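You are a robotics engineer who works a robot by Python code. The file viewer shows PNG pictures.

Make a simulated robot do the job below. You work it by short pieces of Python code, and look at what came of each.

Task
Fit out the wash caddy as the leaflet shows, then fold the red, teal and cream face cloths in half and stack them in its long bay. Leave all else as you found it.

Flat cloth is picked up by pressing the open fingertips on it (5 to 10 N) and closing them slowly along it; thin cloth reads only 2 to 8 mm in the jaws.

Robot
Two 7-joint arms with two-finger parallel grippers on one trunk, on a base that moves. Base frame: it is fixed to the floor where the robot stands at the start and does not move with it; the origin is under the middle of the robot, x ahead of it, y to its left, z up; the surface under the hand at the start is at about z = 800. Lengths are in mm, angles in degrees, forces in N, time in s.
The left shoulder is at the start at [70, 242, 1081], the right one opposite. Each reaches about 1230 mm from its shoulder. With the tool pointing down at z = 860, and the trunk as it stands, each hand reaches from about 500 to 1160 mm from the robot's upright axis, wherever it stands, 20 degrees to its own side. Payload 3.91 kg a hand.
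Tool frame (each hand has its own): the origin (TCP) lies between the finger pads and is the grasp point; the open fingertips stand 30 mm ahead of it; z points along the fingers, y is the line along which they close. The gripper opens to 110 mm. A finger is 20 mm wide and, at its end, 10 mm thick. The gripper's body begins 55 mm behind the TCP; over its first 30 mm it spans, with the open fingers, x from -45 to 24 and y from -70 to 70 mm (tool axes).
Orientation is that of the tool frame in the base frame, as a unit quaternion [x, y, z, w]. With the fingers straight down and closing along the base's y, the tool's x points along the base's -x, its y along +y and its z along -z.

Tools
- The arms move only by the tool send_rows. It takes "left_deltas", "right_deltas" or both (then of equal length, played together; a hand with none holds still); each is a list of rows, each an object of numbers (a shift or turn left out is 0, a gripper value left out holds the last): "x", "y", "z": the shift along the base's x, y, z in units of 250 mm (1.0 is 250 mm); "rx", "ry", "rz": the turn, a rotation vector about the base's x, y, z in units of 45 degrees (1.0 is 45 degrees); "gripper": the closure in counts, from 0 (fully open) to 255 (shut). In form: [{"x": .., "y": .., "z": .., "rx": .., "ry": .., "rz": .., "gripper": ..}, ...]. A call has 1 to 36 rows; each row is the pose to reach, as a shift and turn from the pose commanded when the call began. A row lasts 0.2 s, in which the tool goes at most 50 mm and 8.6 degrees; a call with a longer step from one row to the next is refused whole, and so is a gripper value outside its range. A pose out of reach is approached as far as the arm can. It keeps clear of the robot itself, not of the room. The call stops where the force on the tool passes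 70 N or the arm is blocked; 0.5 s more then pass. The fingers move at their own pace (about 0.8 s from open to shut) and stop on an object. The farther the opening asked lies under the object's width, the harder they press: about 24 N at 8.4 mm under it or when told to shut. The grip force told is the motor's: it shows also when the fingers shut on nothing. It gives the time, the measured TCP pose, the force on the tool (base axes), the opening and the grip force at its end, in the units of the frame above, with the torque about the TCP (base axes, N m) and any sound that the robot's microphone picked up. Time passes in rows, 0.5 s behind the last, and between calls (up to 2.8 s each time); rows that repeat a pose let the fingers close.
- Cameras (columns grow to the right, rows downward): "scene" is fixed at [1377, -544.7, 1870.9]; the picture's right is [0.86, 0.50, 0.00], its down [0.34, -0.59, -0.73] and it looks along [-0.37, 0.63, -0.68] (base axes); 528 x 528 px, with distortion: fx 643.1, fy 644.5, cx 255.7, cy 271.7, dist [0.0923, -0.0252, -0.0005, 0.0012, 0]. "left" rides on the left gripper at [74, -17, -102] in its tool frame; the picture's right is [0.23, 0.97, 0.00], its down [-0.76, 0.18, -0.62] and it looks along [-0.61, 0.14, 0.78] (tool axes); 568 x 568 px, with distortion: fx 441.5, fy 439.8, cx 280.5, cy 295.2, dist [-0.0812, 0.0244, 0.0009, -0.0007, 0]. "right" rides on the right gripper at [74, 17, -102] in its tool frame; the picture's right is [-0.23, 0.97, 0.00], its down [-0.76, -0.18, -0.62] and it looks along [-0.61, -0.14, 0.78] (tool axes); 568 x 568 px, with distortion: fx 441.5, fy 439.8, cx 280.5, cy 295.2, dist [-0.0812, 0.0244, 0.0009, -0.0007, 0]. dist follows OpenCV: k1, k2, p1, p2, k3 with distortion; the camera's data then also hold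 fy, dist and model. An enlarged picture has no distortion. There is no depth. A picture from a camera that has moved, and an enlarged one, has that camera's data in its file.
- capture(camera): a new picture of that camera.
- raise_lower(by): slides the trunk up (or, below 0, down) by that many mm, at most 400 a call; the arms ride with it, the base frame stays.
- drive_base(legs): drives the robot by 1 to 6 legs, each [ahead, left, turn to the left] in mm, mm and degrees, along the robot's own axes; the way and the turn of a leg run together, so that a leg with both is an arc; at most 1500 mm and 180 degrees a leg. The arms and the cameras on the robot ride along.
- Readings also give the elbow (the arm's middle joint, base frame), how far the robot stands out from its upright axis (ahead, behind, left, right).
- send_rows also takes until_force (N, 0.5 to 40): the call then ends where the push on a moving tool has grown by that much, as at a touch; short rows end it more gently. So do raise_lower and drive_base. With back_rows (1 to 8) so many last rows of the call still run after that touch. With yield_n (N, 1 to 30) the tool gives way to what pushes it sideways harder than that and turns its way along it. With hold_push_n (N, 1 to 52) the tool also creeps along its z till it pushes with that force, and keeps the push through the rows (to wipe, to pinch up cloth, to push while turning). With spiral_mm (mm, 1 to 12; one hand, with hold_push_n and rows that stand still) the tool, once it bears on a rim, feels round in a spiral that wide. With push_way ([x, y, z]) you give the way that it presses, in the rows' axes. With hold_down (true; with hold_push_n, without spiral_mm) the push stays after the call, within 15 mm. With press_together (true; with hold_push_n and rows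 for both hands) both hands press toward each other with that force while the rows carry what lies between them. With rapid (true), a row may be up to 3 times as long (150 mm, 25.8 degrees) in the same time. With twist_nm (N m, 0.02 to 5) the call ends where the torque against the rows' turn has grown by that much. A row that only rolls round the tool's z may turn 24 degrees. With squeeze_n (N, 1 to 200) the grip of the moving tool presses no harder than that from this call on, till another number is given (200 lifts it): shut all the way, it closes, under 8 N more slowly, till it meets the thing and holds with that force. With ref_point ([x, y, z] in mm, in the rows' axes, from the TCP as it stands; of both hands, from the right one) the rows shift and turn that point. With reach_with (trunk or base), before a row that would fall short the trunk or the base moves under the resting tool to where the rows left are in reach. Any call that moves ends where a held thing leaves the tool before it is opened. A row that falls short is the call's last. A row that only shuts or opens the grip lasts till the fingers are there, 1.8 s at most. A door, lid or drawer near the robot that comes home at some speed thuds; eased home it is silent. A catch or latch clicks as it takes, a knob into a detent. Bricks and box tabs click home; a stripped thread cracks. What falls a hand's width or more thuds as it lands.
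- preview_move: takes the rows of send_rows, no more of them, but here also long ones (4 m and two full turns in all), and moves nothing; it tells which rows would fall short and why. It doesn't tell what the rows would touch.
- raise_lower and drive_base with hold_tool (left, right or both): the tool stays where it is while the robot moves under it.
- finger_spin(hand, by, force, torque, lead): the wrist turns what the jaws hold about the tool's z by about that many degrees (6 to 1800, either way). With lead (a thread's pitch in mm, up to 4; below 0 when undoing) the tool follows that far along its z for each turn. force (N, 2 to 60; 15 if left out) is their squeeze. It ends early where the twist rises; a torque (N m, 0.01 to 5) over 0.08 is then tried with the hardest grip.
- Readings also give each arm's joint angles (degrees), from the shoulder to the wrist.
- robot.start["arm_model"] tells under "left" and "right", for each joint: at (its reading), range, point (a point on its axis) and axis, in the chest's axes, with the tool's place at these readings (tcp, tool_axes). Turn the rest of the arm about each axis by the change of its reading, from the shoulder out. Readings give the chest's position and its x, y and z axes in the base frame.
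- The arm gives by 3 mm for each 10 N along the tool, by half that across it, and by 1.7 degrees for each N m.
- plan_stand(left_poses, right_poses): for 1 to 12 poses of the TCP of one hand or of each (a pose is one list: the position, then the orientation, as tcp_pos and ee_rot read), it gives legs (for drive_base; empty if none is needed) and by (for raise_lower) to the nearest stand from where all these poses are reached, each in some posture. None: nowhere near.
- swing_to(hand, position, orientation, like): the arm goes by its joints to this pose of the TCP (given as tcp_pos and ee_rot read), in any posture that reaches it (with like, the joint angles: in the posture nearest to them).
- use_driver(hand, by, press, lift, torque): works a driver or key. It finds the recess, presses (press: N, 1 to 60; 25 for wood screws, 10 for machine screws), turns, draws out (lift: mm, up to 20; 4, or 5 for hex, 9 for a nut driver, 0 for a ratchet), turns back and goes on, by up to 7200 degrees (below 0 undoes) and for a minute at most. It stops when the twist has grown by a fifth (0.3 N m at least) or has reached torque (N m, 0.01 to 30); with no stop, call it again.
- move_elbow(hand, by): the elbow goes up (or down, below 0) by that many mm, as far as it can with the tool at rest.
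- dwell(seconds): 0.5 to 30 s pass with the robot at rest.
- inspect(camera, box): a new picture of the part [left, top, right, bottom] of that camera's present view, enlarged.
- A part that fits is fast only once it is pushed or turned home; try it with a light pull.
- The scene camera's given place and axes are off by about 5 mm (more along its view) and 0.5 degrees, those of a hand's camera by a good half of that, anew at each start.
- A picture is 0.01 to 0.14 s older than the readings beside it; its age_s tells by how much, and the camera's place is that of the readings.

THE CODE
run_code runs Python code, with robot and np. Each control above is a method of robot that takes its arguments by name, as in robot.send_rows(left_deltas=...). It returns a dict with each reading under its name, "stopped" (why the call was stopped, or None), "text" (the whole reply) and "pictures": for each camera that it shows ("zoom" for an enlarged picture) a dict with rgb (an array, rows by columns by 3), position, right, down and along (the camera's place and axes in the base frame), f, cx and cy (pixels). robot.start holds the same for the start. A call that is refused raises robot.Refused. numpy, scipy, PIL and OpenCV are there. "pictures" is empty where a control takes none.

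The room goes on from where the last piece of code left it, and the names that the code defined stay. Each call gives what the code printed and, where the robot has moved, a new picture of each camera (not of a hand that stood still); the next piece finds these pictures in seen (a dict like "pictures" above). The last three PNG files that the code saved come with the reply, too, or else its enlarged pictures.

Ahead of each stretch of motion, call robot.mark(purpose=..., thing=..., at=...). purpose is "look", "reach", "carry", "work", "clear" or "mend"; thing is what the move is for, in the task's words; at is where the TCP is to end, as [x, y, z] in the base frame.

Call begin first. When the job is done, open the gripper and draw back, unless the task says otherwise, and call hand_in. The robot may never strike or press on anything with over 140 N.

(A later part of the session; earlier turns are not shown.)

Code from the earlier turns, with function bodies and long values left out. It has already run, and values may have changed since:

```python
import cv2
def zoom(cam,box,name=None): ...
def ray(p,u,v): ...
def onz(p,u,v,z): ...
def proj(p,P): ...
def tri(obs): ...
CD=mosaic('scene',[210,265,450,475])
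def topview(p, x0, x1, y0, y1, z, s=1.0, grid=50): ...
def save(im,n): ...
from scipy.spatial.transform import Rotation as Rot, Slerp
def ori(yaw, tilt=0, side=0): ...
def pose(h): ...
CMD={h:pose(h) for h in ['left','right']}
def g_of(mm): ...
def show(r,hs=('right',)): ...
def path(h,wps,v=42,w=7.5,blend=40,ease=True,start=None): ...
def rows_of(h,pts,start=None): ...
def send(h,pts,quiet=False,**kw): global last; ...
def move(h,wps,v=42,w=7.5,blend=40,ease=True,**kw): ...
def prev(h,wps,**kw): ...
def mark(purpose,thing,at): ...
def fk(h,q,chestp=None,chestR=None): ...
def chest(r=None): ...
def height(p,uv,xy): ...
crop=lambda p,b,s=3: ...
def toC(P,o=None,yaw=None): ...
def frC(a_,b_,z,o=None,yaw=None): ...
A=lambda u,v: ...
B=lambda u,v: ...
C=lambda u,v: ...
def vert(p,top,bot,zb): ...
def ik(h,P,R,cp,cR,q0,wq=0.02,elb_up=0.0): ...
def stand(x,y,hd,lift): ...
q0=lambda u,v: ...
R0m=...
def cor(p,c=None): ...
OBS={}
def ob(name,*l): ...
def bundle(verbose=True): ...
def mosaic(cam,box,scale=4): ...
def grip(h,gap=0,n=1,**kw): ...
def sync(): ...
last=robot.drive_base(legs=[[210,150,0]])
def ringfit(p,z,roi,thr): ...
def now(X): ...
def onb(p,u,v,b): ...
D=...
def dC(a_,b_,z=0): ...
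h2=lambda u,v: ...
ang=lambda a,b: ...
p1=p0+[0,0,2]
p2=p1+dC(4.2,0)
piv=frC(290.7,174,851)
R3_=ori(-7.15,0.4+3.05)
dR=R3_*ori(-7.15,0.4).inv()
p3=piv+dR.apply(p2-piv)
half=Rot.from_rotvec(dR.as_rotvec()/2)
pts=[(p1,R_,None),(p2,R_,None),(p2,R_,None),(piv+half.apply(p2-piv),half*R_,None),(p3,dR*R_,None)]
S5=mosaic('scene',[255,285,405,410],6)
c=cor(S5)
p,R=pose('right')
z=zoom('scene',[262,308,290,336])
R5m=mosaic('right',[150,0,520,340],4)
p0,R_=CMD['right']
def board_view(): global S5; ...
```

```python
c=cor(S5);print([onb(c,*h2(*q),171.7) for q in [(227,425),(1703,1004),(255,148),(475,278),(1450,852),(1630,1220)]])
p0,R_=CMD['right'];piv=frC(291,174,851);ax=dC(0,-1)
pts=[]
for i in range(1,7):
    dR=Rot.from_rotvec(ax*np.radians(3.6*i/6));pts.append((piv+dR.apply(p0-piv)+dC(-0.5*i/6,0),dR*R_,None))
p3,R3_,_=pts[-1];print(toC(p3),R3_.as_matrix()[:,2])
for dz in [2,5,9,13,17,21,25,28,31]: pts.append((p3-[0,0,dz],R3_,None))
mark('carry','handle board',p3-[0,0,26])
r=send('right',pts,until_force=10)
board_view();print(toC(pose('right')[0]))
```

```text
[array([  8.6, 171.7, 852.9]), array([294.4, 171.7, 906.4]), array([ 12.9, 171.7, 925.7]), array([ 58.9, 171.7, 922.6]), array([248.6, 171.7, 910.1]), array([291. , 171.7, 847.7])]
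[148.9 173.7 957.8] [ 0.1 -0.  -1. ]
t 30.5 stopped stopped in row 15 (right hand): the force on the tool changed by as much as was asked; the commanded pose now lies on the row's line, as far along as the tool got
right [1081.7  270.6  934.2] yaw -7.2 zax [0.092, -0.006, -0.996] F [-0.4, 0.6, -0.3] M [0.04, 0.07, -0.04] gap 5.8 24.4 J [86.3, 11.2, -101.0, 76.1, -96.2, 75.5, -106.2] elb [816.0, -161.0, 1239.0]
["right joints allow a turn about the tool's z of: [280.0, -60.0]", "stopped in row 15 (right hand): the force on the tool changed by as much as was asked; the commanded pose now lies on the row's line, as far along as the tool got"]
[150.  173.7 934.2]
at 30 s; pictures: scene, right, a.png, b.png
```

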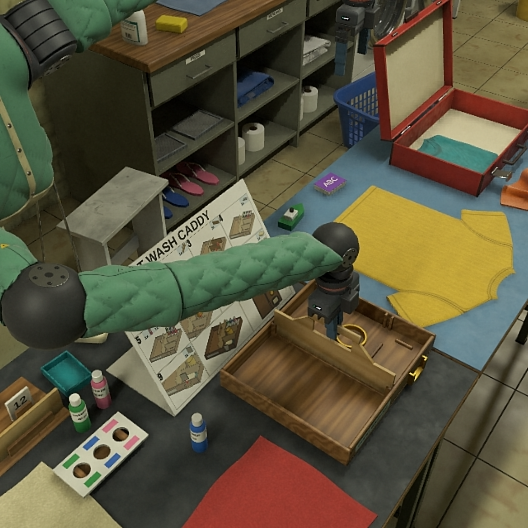

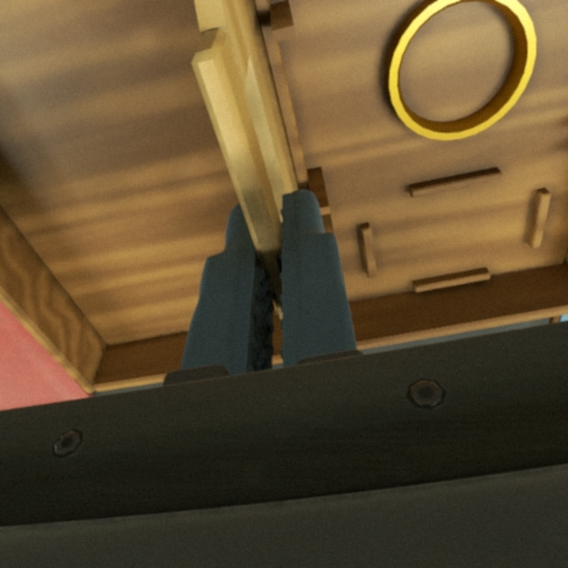

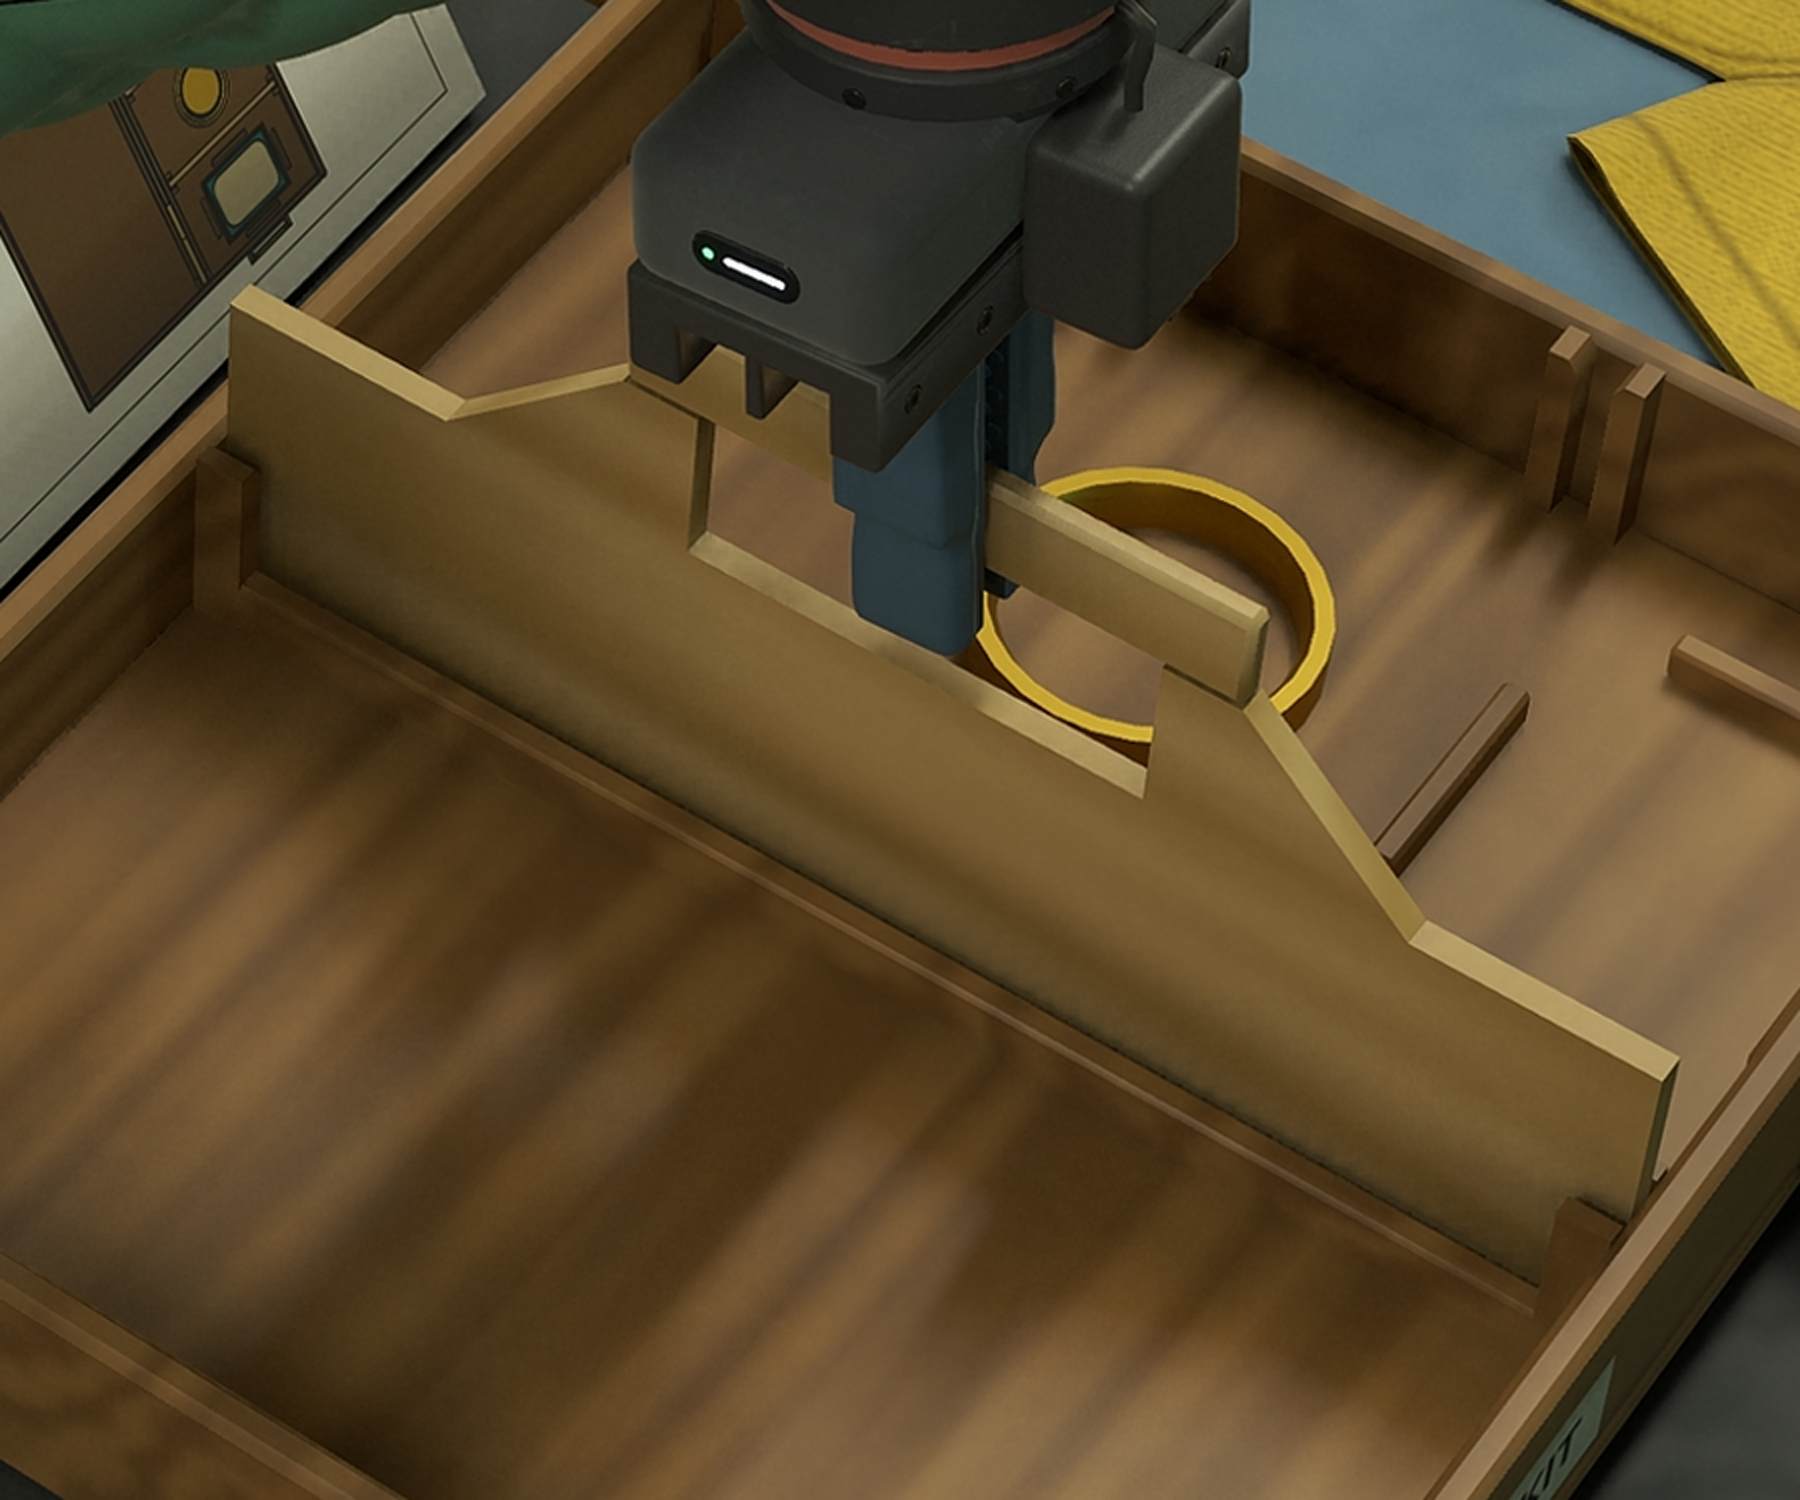

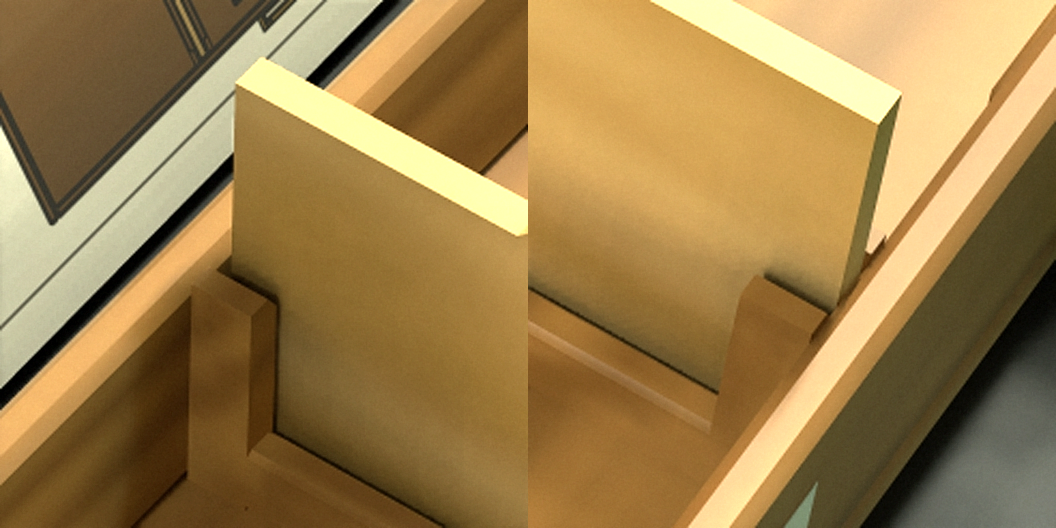

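```python
c=cor(S5);print([onb(c,*h2(*q),171.4) for q in [(230,305),(1661,1080),(445,420),(1410,942)]])
PT=bundle(False)
for n in ['d1tf','d1tn','d1Rn','d1Rf','d2Ln','d2Lf','d2Rf','cardL','cardR','pinkcap','greencap','pl_nr','pl_fr','pl_nl','pl_fl']:print(n,PT[n])
d1L=(PT['d1tf']+PT['d1tn'])/2;d1R=(PT['d1Rn']+PT['d1Rf'])/2;print(d1L,d1R,np.linalg.norm(d1L-d1R),np.degrees(np.arctan2(*(d1R-d1L)[[1,0]])))
print(np.linalg.norm(PT['d2Lf']-PT['d2Rf']),np.degrees(np.arctan2(*(PT['d2Rf']-PT['d2Lf'])[[1,0]])))
```

```text
[array([  8.7, 171.4, 884.3]), array([290.8, 171.4, 884.6]), array([ 54.7, 171.4, 884.7]), array([245. , 171.4, 885. ])]
scene [1.15, -0.45, 2.61, -0.25, 0.06, 0.09]
left [0.03, -0.36, -2.65, 0.0, 0.07, -0.04]
right [1.36, 0.87, 4.17, -0.02, -0.1, -0.08]
d1tf [675.3 -82.8 864.6]
d1tn [669.4 -81.7 865.7]
d1Rn [ 652.4 -236.6  865.4]
d1Rf [ 657.8 -237.   867.2]
d2Ln [ 651.4 -245.5  865.9]
d2Lf [ 656.8 -246.   867.3]
d2Rf [ 640.3 -400.2  867.1]
cardL [ 619.6 -105.3  860.6]
cardR [ 614.3 -153.8  860.3]
pinkcap [733.1 -32.9 892.1]
greencap [733.8 -94.6 892. ]
pl_nr [ 759.5 -198.4  821.5]
pl_fr [ 841.6 -210.3  821.8]
pl_nl [781.9 -45.2 821.9]
pl_fl [864.  -57.2 820.6]
[672.3 -82.3 865.2] [ 655.1 -236.8  866.3] 155.5015628745309 -96.3506741720342
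155.11089519957272 -96.117975652063
at 30 s; pictures: none, as the robot has not moved
```

```python
p0,R_=CMD['right']
mark('work','handle board',p0-[0,0,2])
r=send('right',[(p0-[0,0,dz],R_,None) for dz in [2,4,6,8,10]],until_force=22)
board_view()
```

```text
t 31.8 stopped None
right [1081.6  270.6  934.2] yaw -7.2 zax [0.092, -0.006, -0.996] F [1.3, -0.1, 20.2] M [-0.09, 0.08, 0.01] gap 5.8 23.9 J [86.1, 11.0, -101.0, 75.7, -96.3, 75.4, -106.4] elb [817.0, -160.0, 1238.0]
["right joints allow a turn about the tool's z of: [280.0, -60.0]"]
at 32 s; pictures: scene, a.png, b.png
```

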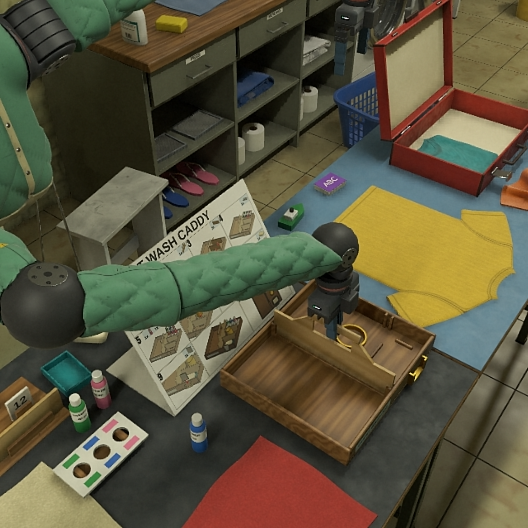

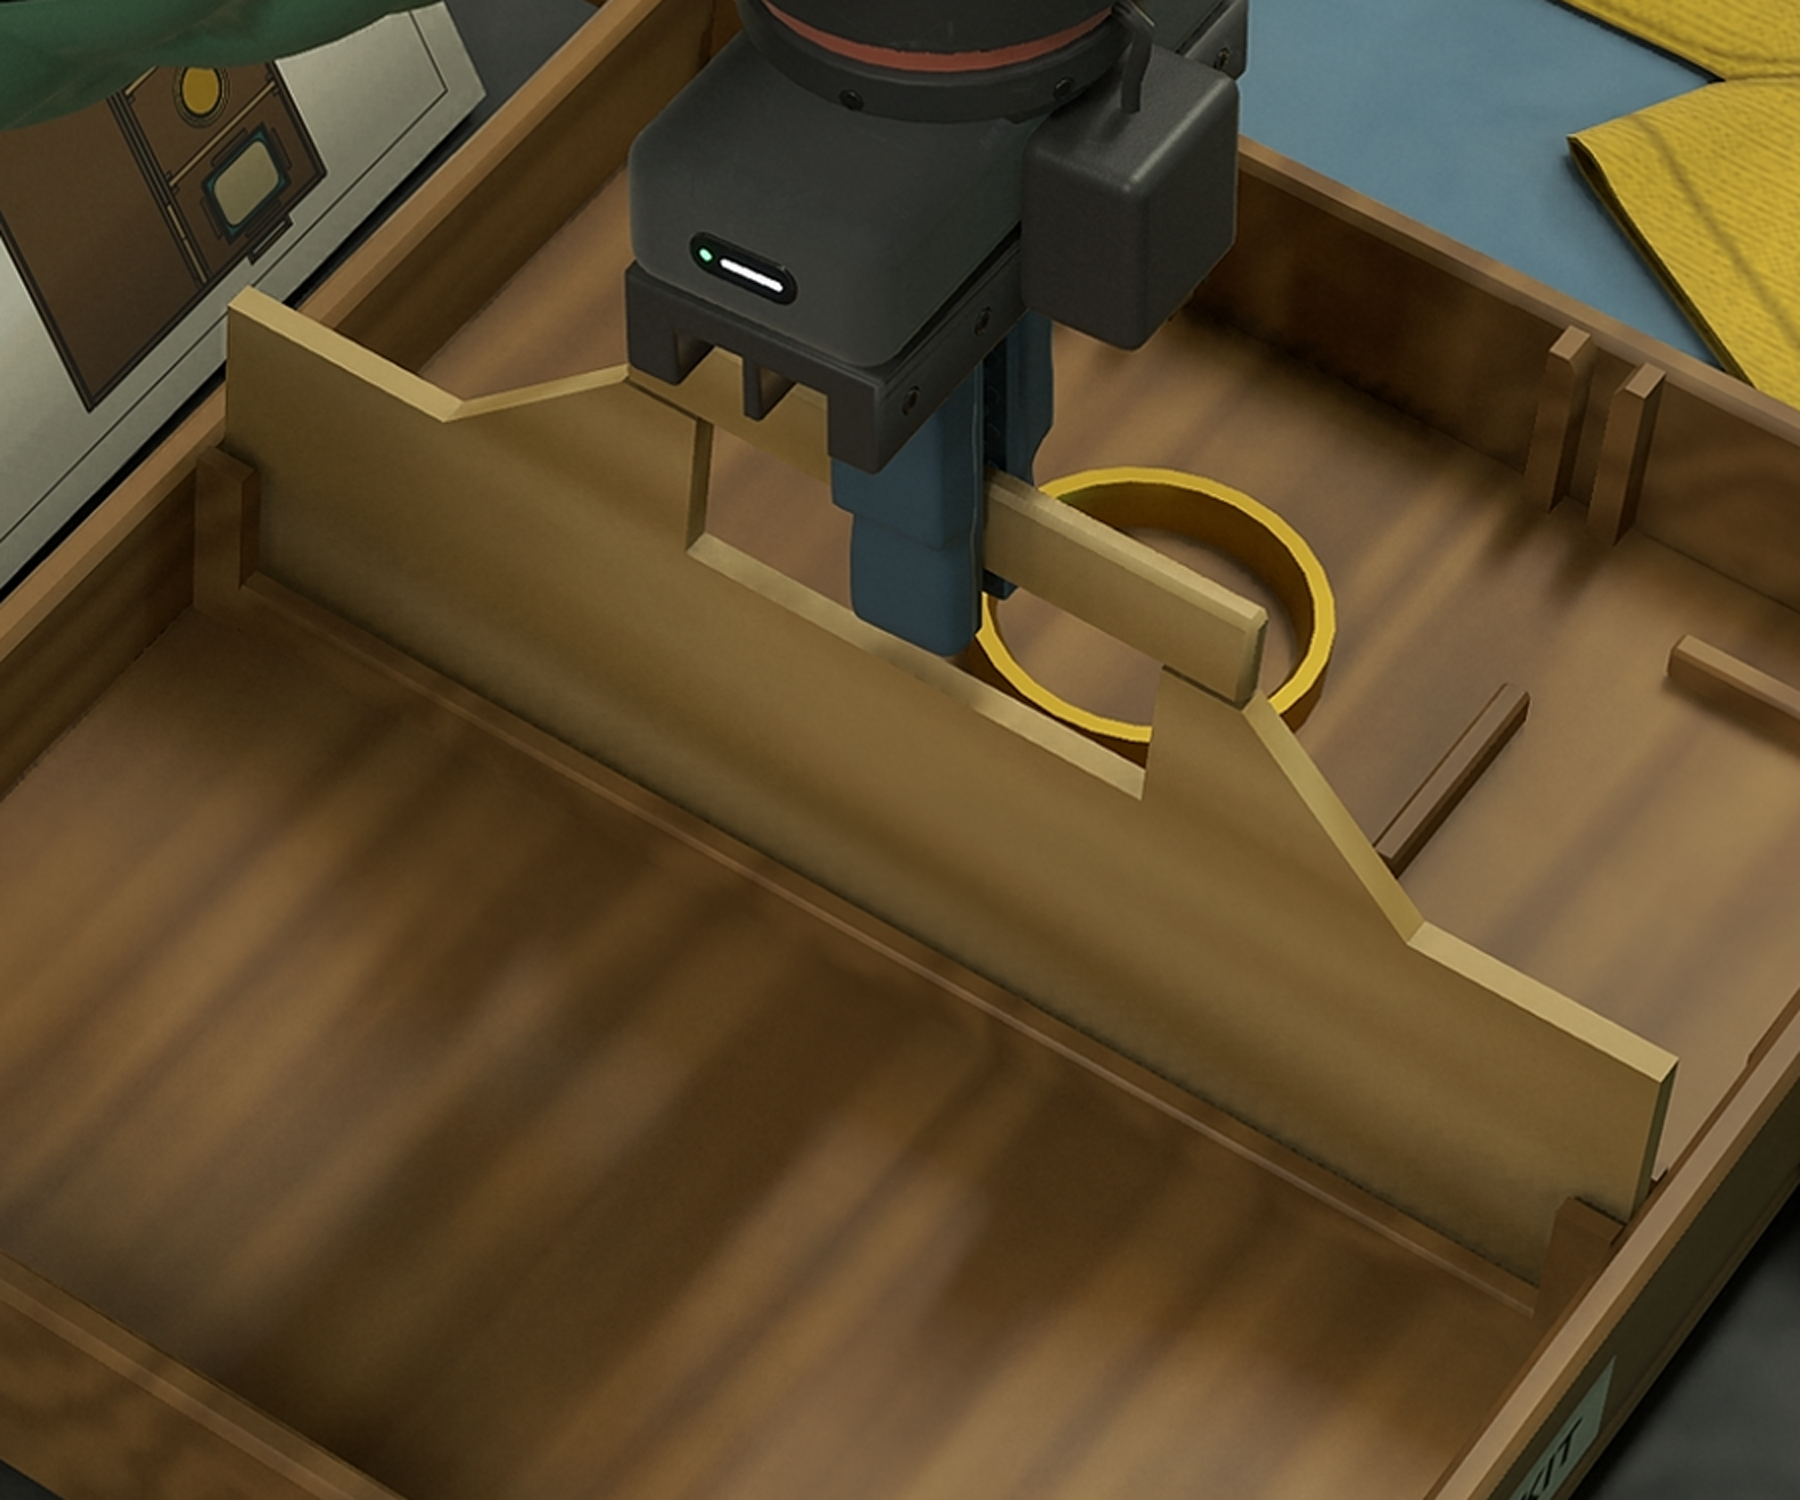

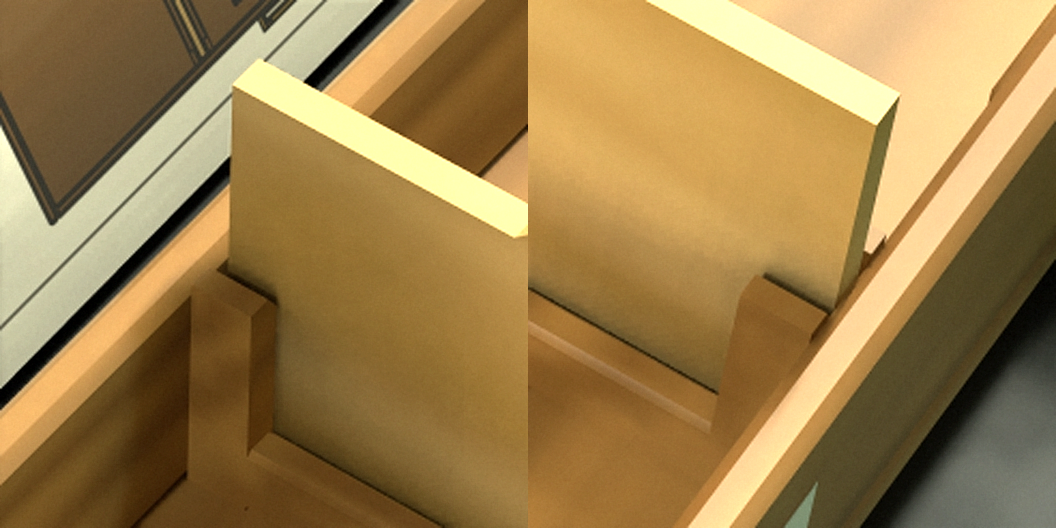

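```python
def send(h,pts,quiet=False,**kw):
    global last
    r=robot.send_rows(**{h+'_deltas':rows_of(h,pts)},**kw);last=r
    p,R=pose(h)
    if r['stopped'] is None and not any(k in kw for k in ['hold_push_n','yield_n']) and 'short' not in r['text']: CMD[h]=(np.array(pts[-1][0]),pts[-1][1])
    else: CMD[h]=(p,R if np.degrees((R*pts[-1][1].inv()).magnitude())>1.0 else pts[-1][1])
    if not quiet: show(r,(h,))
    return r
CMD['right']=(p0-[0,0,10],R_)
mark('clear','handle board',p0+[0,0,70])
r=send('right',[(p0,R_,None),(p0,R_,32),(p0,R_,32)],quiet=True)
D1=np.array([663.7,-159.5,868])
mark('reach','first divider',D1)
wp=[(p0+[-4,0,85],R_,None),([930,-70,1060],ori(-55),None),([D1[0]+60,D1[1],1030],ori(-90),None),(D1+[0,0,95],ori(-96.3),None)]
r=move('right',wp,blend=[40,90,50])
R6m=mosaic('right',[100,0,500,330],4);save(R6m,'a.png')
```

```text
t 37.7 stopped None
right [ 662.6 -159.7  963.1] yaw -96.3 zax [0.006, -0.0, -1.0] F [0.0, 0.0, 0.0] M [0.0, 0.0, 0.01] gap 31.8 0.0 J [84.5, 75.3, -104.6, 143.1, -107.5, 79.1, -14.1] elb [450.0, -606.0, 1259.0]
["right joints allow a turn about the tool's z of: [180.0, -160.0]"]
at 38 s; pictures: scene, right, a.png
```

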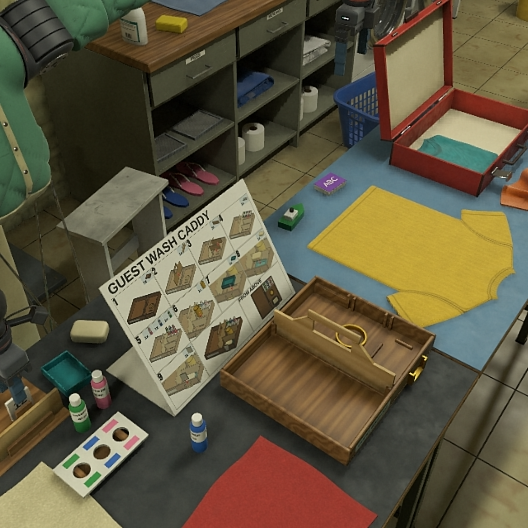

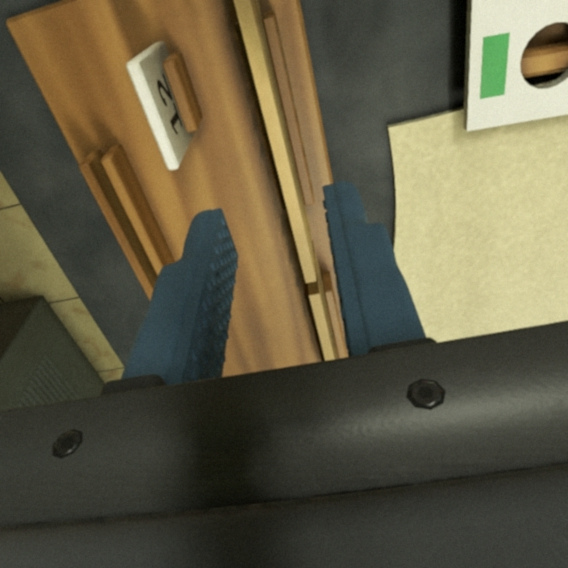

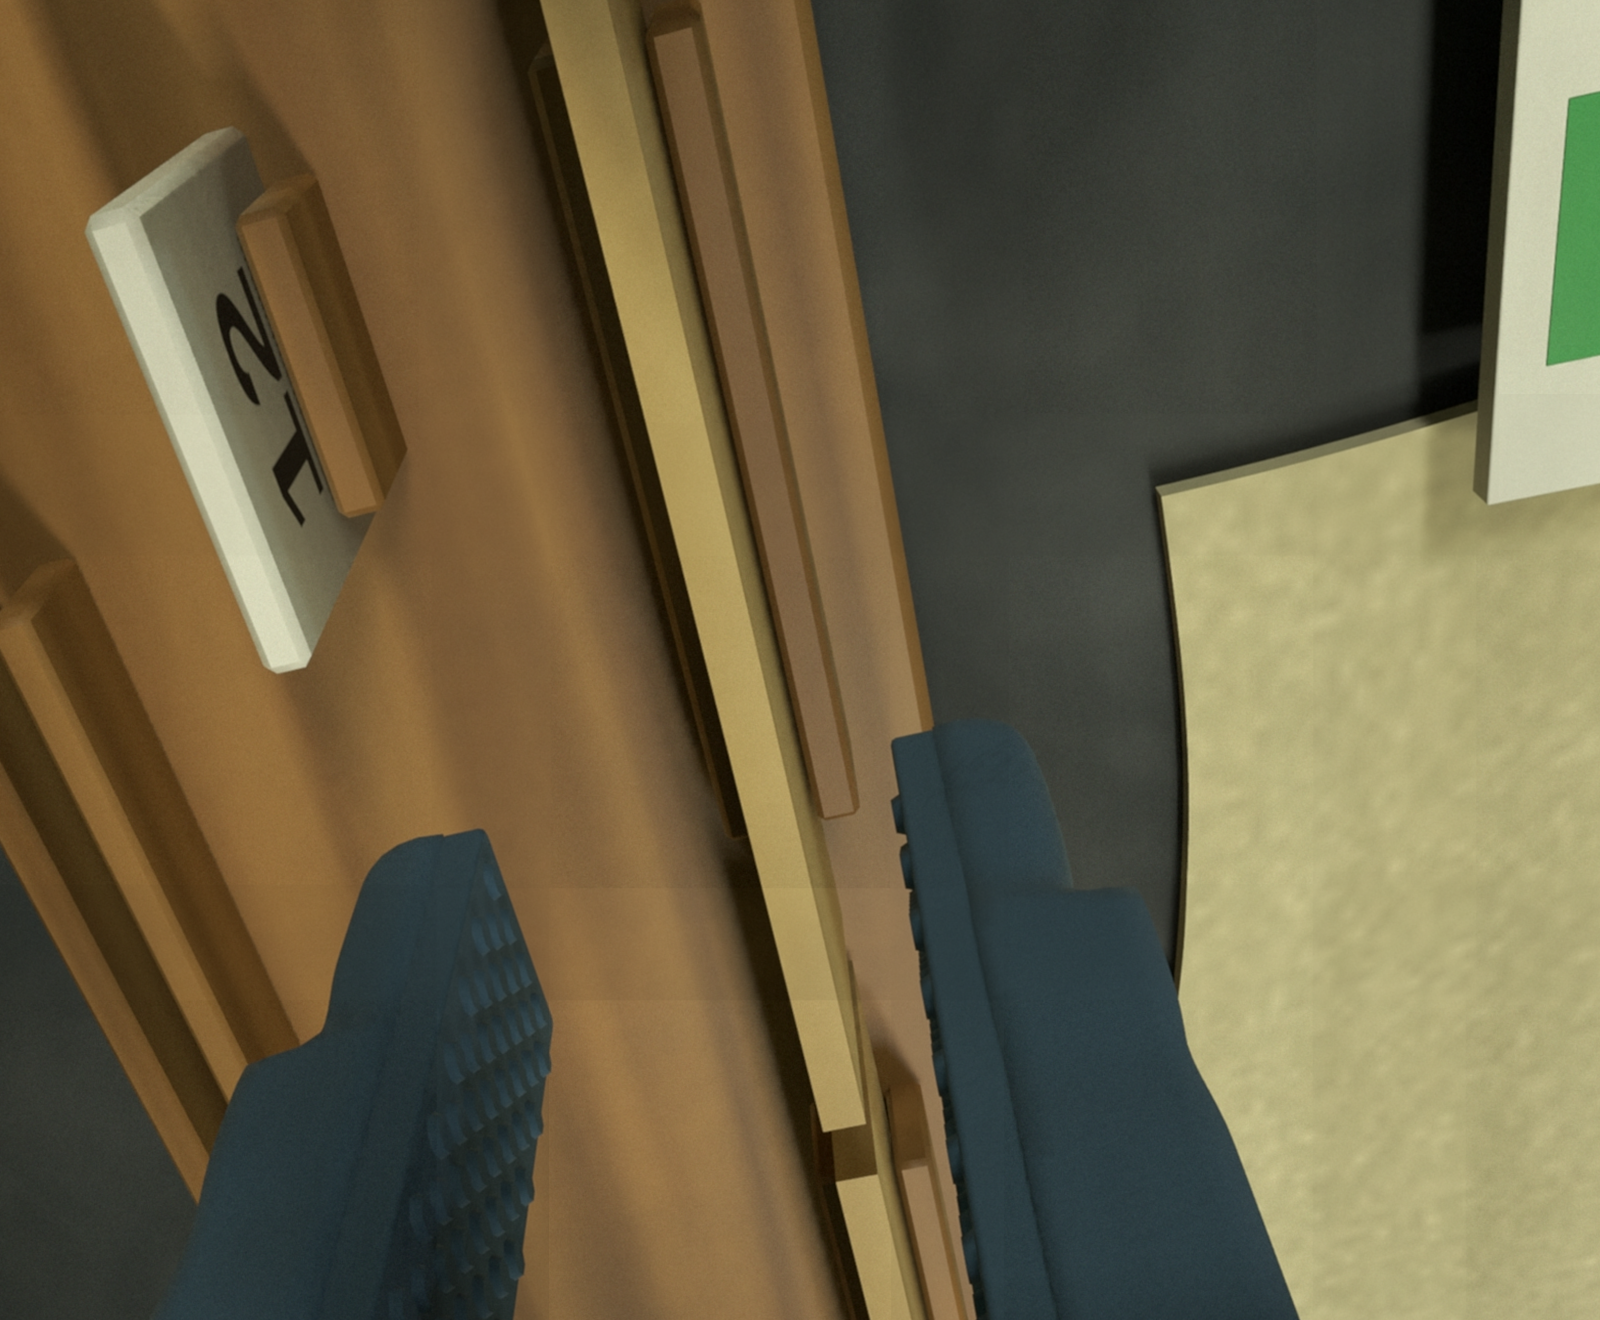

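```python
ob('d1Rn',(R6m,823,1132));ob('d1Rf',(R6m,865,1126));ob('d2Ln',(R6m,836,1181));ob('d2Lf',(R6m,878,1174));ob('cloth',(R6m,1162,495));ob('pl_nr',(R6m,1490,504));ob('g1',(R6m,1547,365));ob('g4',(R6m,1569,97))
OBS['g1']=[o for o in OBS['g1'] if o[0] is not R0m]
PT=bundle(False)
for n in ['d1tf','d1tn','d1Rn','d1Rf','d2Ln','d2Lf','d2Rf','g1','cloth','c_d2rn1','c_cardl']:print(n,PT[n],tri([(cor(p),u,v) for p,u,v in OBS[n]])[1])
d1L=(PT['d1tf']+PT['d1tn'])/2;d1R=(PT['d1Rn']+PT['d1Rf'])/2;D1=(d1L+d1R)/2;print(D1)
D1[2]=869
mark('reach','first divider',D1)
r=move('right',[(D1+[0.5,0,0],ori(-96.3),None)],v=32)
r=grip('right',0)
G1=pose('right')
```

```text
scene [1.3, -0.57, 2.8, -0.25, 0.05, 0.09]
left [0.02, -0.39, -2.74, 0.0, 0.07, -0.04]
right [1.45, 0.84, 4.15, -0.02, -0.1, -0.1]
d1tf [675.2 -82.7 864.6] [0.2, 0.2]
d1tn [669.4 -81.7 865.7] [0.4, 0.4, 0.6]
d1Rn [ 652.2 -236.2  866.6] [0.4, 0.1, 0.3]
d1Rf [ 657.9 -237.   866.9] [0.2, 0.1, 0.1]
d2Ln [ 651.3 -245.2  866.6] [0.2, 0.1, 0.2]
d2Lf [ 657.  -246.2  866.4] [0.2, 0.1, 0.1]
d2Rf [ 640.4 -400.2  867.1] [0.1, 0.1]
g1 [ 767.2 -181.4  826.2] [0.5, 0.5, 0.7, 0.6]
cloth [ 720.5 -189.1  803. ] [0.6, 0.5, 0.9, 0.7]
c_d2rn1 [1119.   276.2  849.6] [0.0, 0.0]
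c_cardl [1254.1  365.4  839.4] [0.2, 0.2]
[ 663.7 -159.4  866. ]
t 38.9 stopped None
right [ 662.7 -159.6  868.8] yaw -96.3 zax [0.003, -0.0, -1.0] F [0.0, 0.2, -0.1] M [-0.03, 0.0, 0.01] gap 31.8 0.0 J [79.4, 72.0, -111.8, 138.5, -117.6, 71.9, -12.1] elb [474.0, -596.0, 1231.0]
["right joints allow a turn about the tool's z of: [190.0, -160.0]"]
t 39.7 stopped None
right [ 663.4 -160.   869.2] yaw -96.3 zax [0.003, -0.0, -1.0] F [0.0, 0.3, -0.2] M [-0.05, 0.0, 0.01] gap 5.2 24.1 J [79.4, 72.0, -111.7, 138.4, -117.5, 72.0, -12.2] elb [474.0, -596.0, 1231.0]
["right joints allow a turn about the tool's z of: [190.0, -160.0]"]
at 40 s; pictures: scene, right
```

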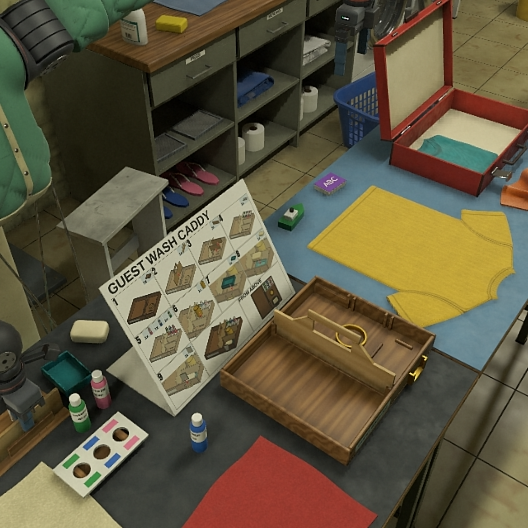

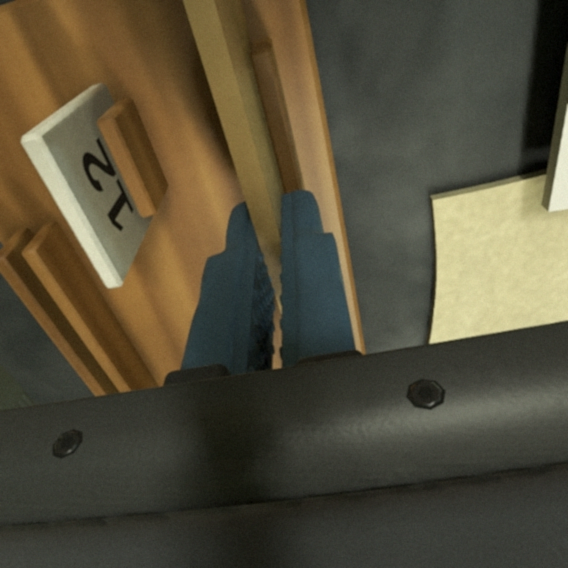

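```python
c=cor(CD);zt=849.7
for n in ['d1r_n','d1r_f','d1l_n','d1l_f','d2r_n','d2r_f','d2l_n','d2l_f']:print(n,np.mean([toC(onz(c,*q,zt))[:2] for q in D[n]],0))
T1=frC(102.3,261.0,922)
mark('carry','first divider',frC(102.3,262,872))
p0,_=CMD['right']
wp=[(p0+[0,0,45],None,None),(p0+[25,0,115],None,None),([930,-110,1035],None,None),(T1+[0,0,115],ori(-97.1),None),(T1,None,None)]
r=move('right',wp,v=[25,35,45,45,32],blend=[10,50,110,45])
R7m=mosaic('right',[60,0,568,340],3.5);save(R7m,'a.png')
S7=mosaic('scene',[270,240,420,390],6);save(crop(S7,(0,0,900,900),2),'b.png')
```

```text
d1r_n [ 94.4 187.8]
d1r_f [109.9 187.6]
d1l_n [ 94.6 337.3]
d1l_f [110.  337.2]
d2r_n [189.1 186.3]
d2r_f [203.6 187.8]
d2l_n [188.5 337.2]
d2l_f [203.8 337.3]
t 45.1 stopped None
right [1044.3  363.   921.1] yaw -97.3 zax [0.003, -0.003, -1.0] F [-0.1, 0.3, -0.4] M [-0.04, -0.01, 0.01] gap 5.2 24.0 J [84.2, 3.0, -99.6, 70.8, -92.9, 78.4, -14.1] elb [819.0, -84.0, 1219.1]
["right joints allow a turn about the tool's z of: [190.0, -150.0]"]
at 45 s; pictures: scene, right, a.png, b.png
```

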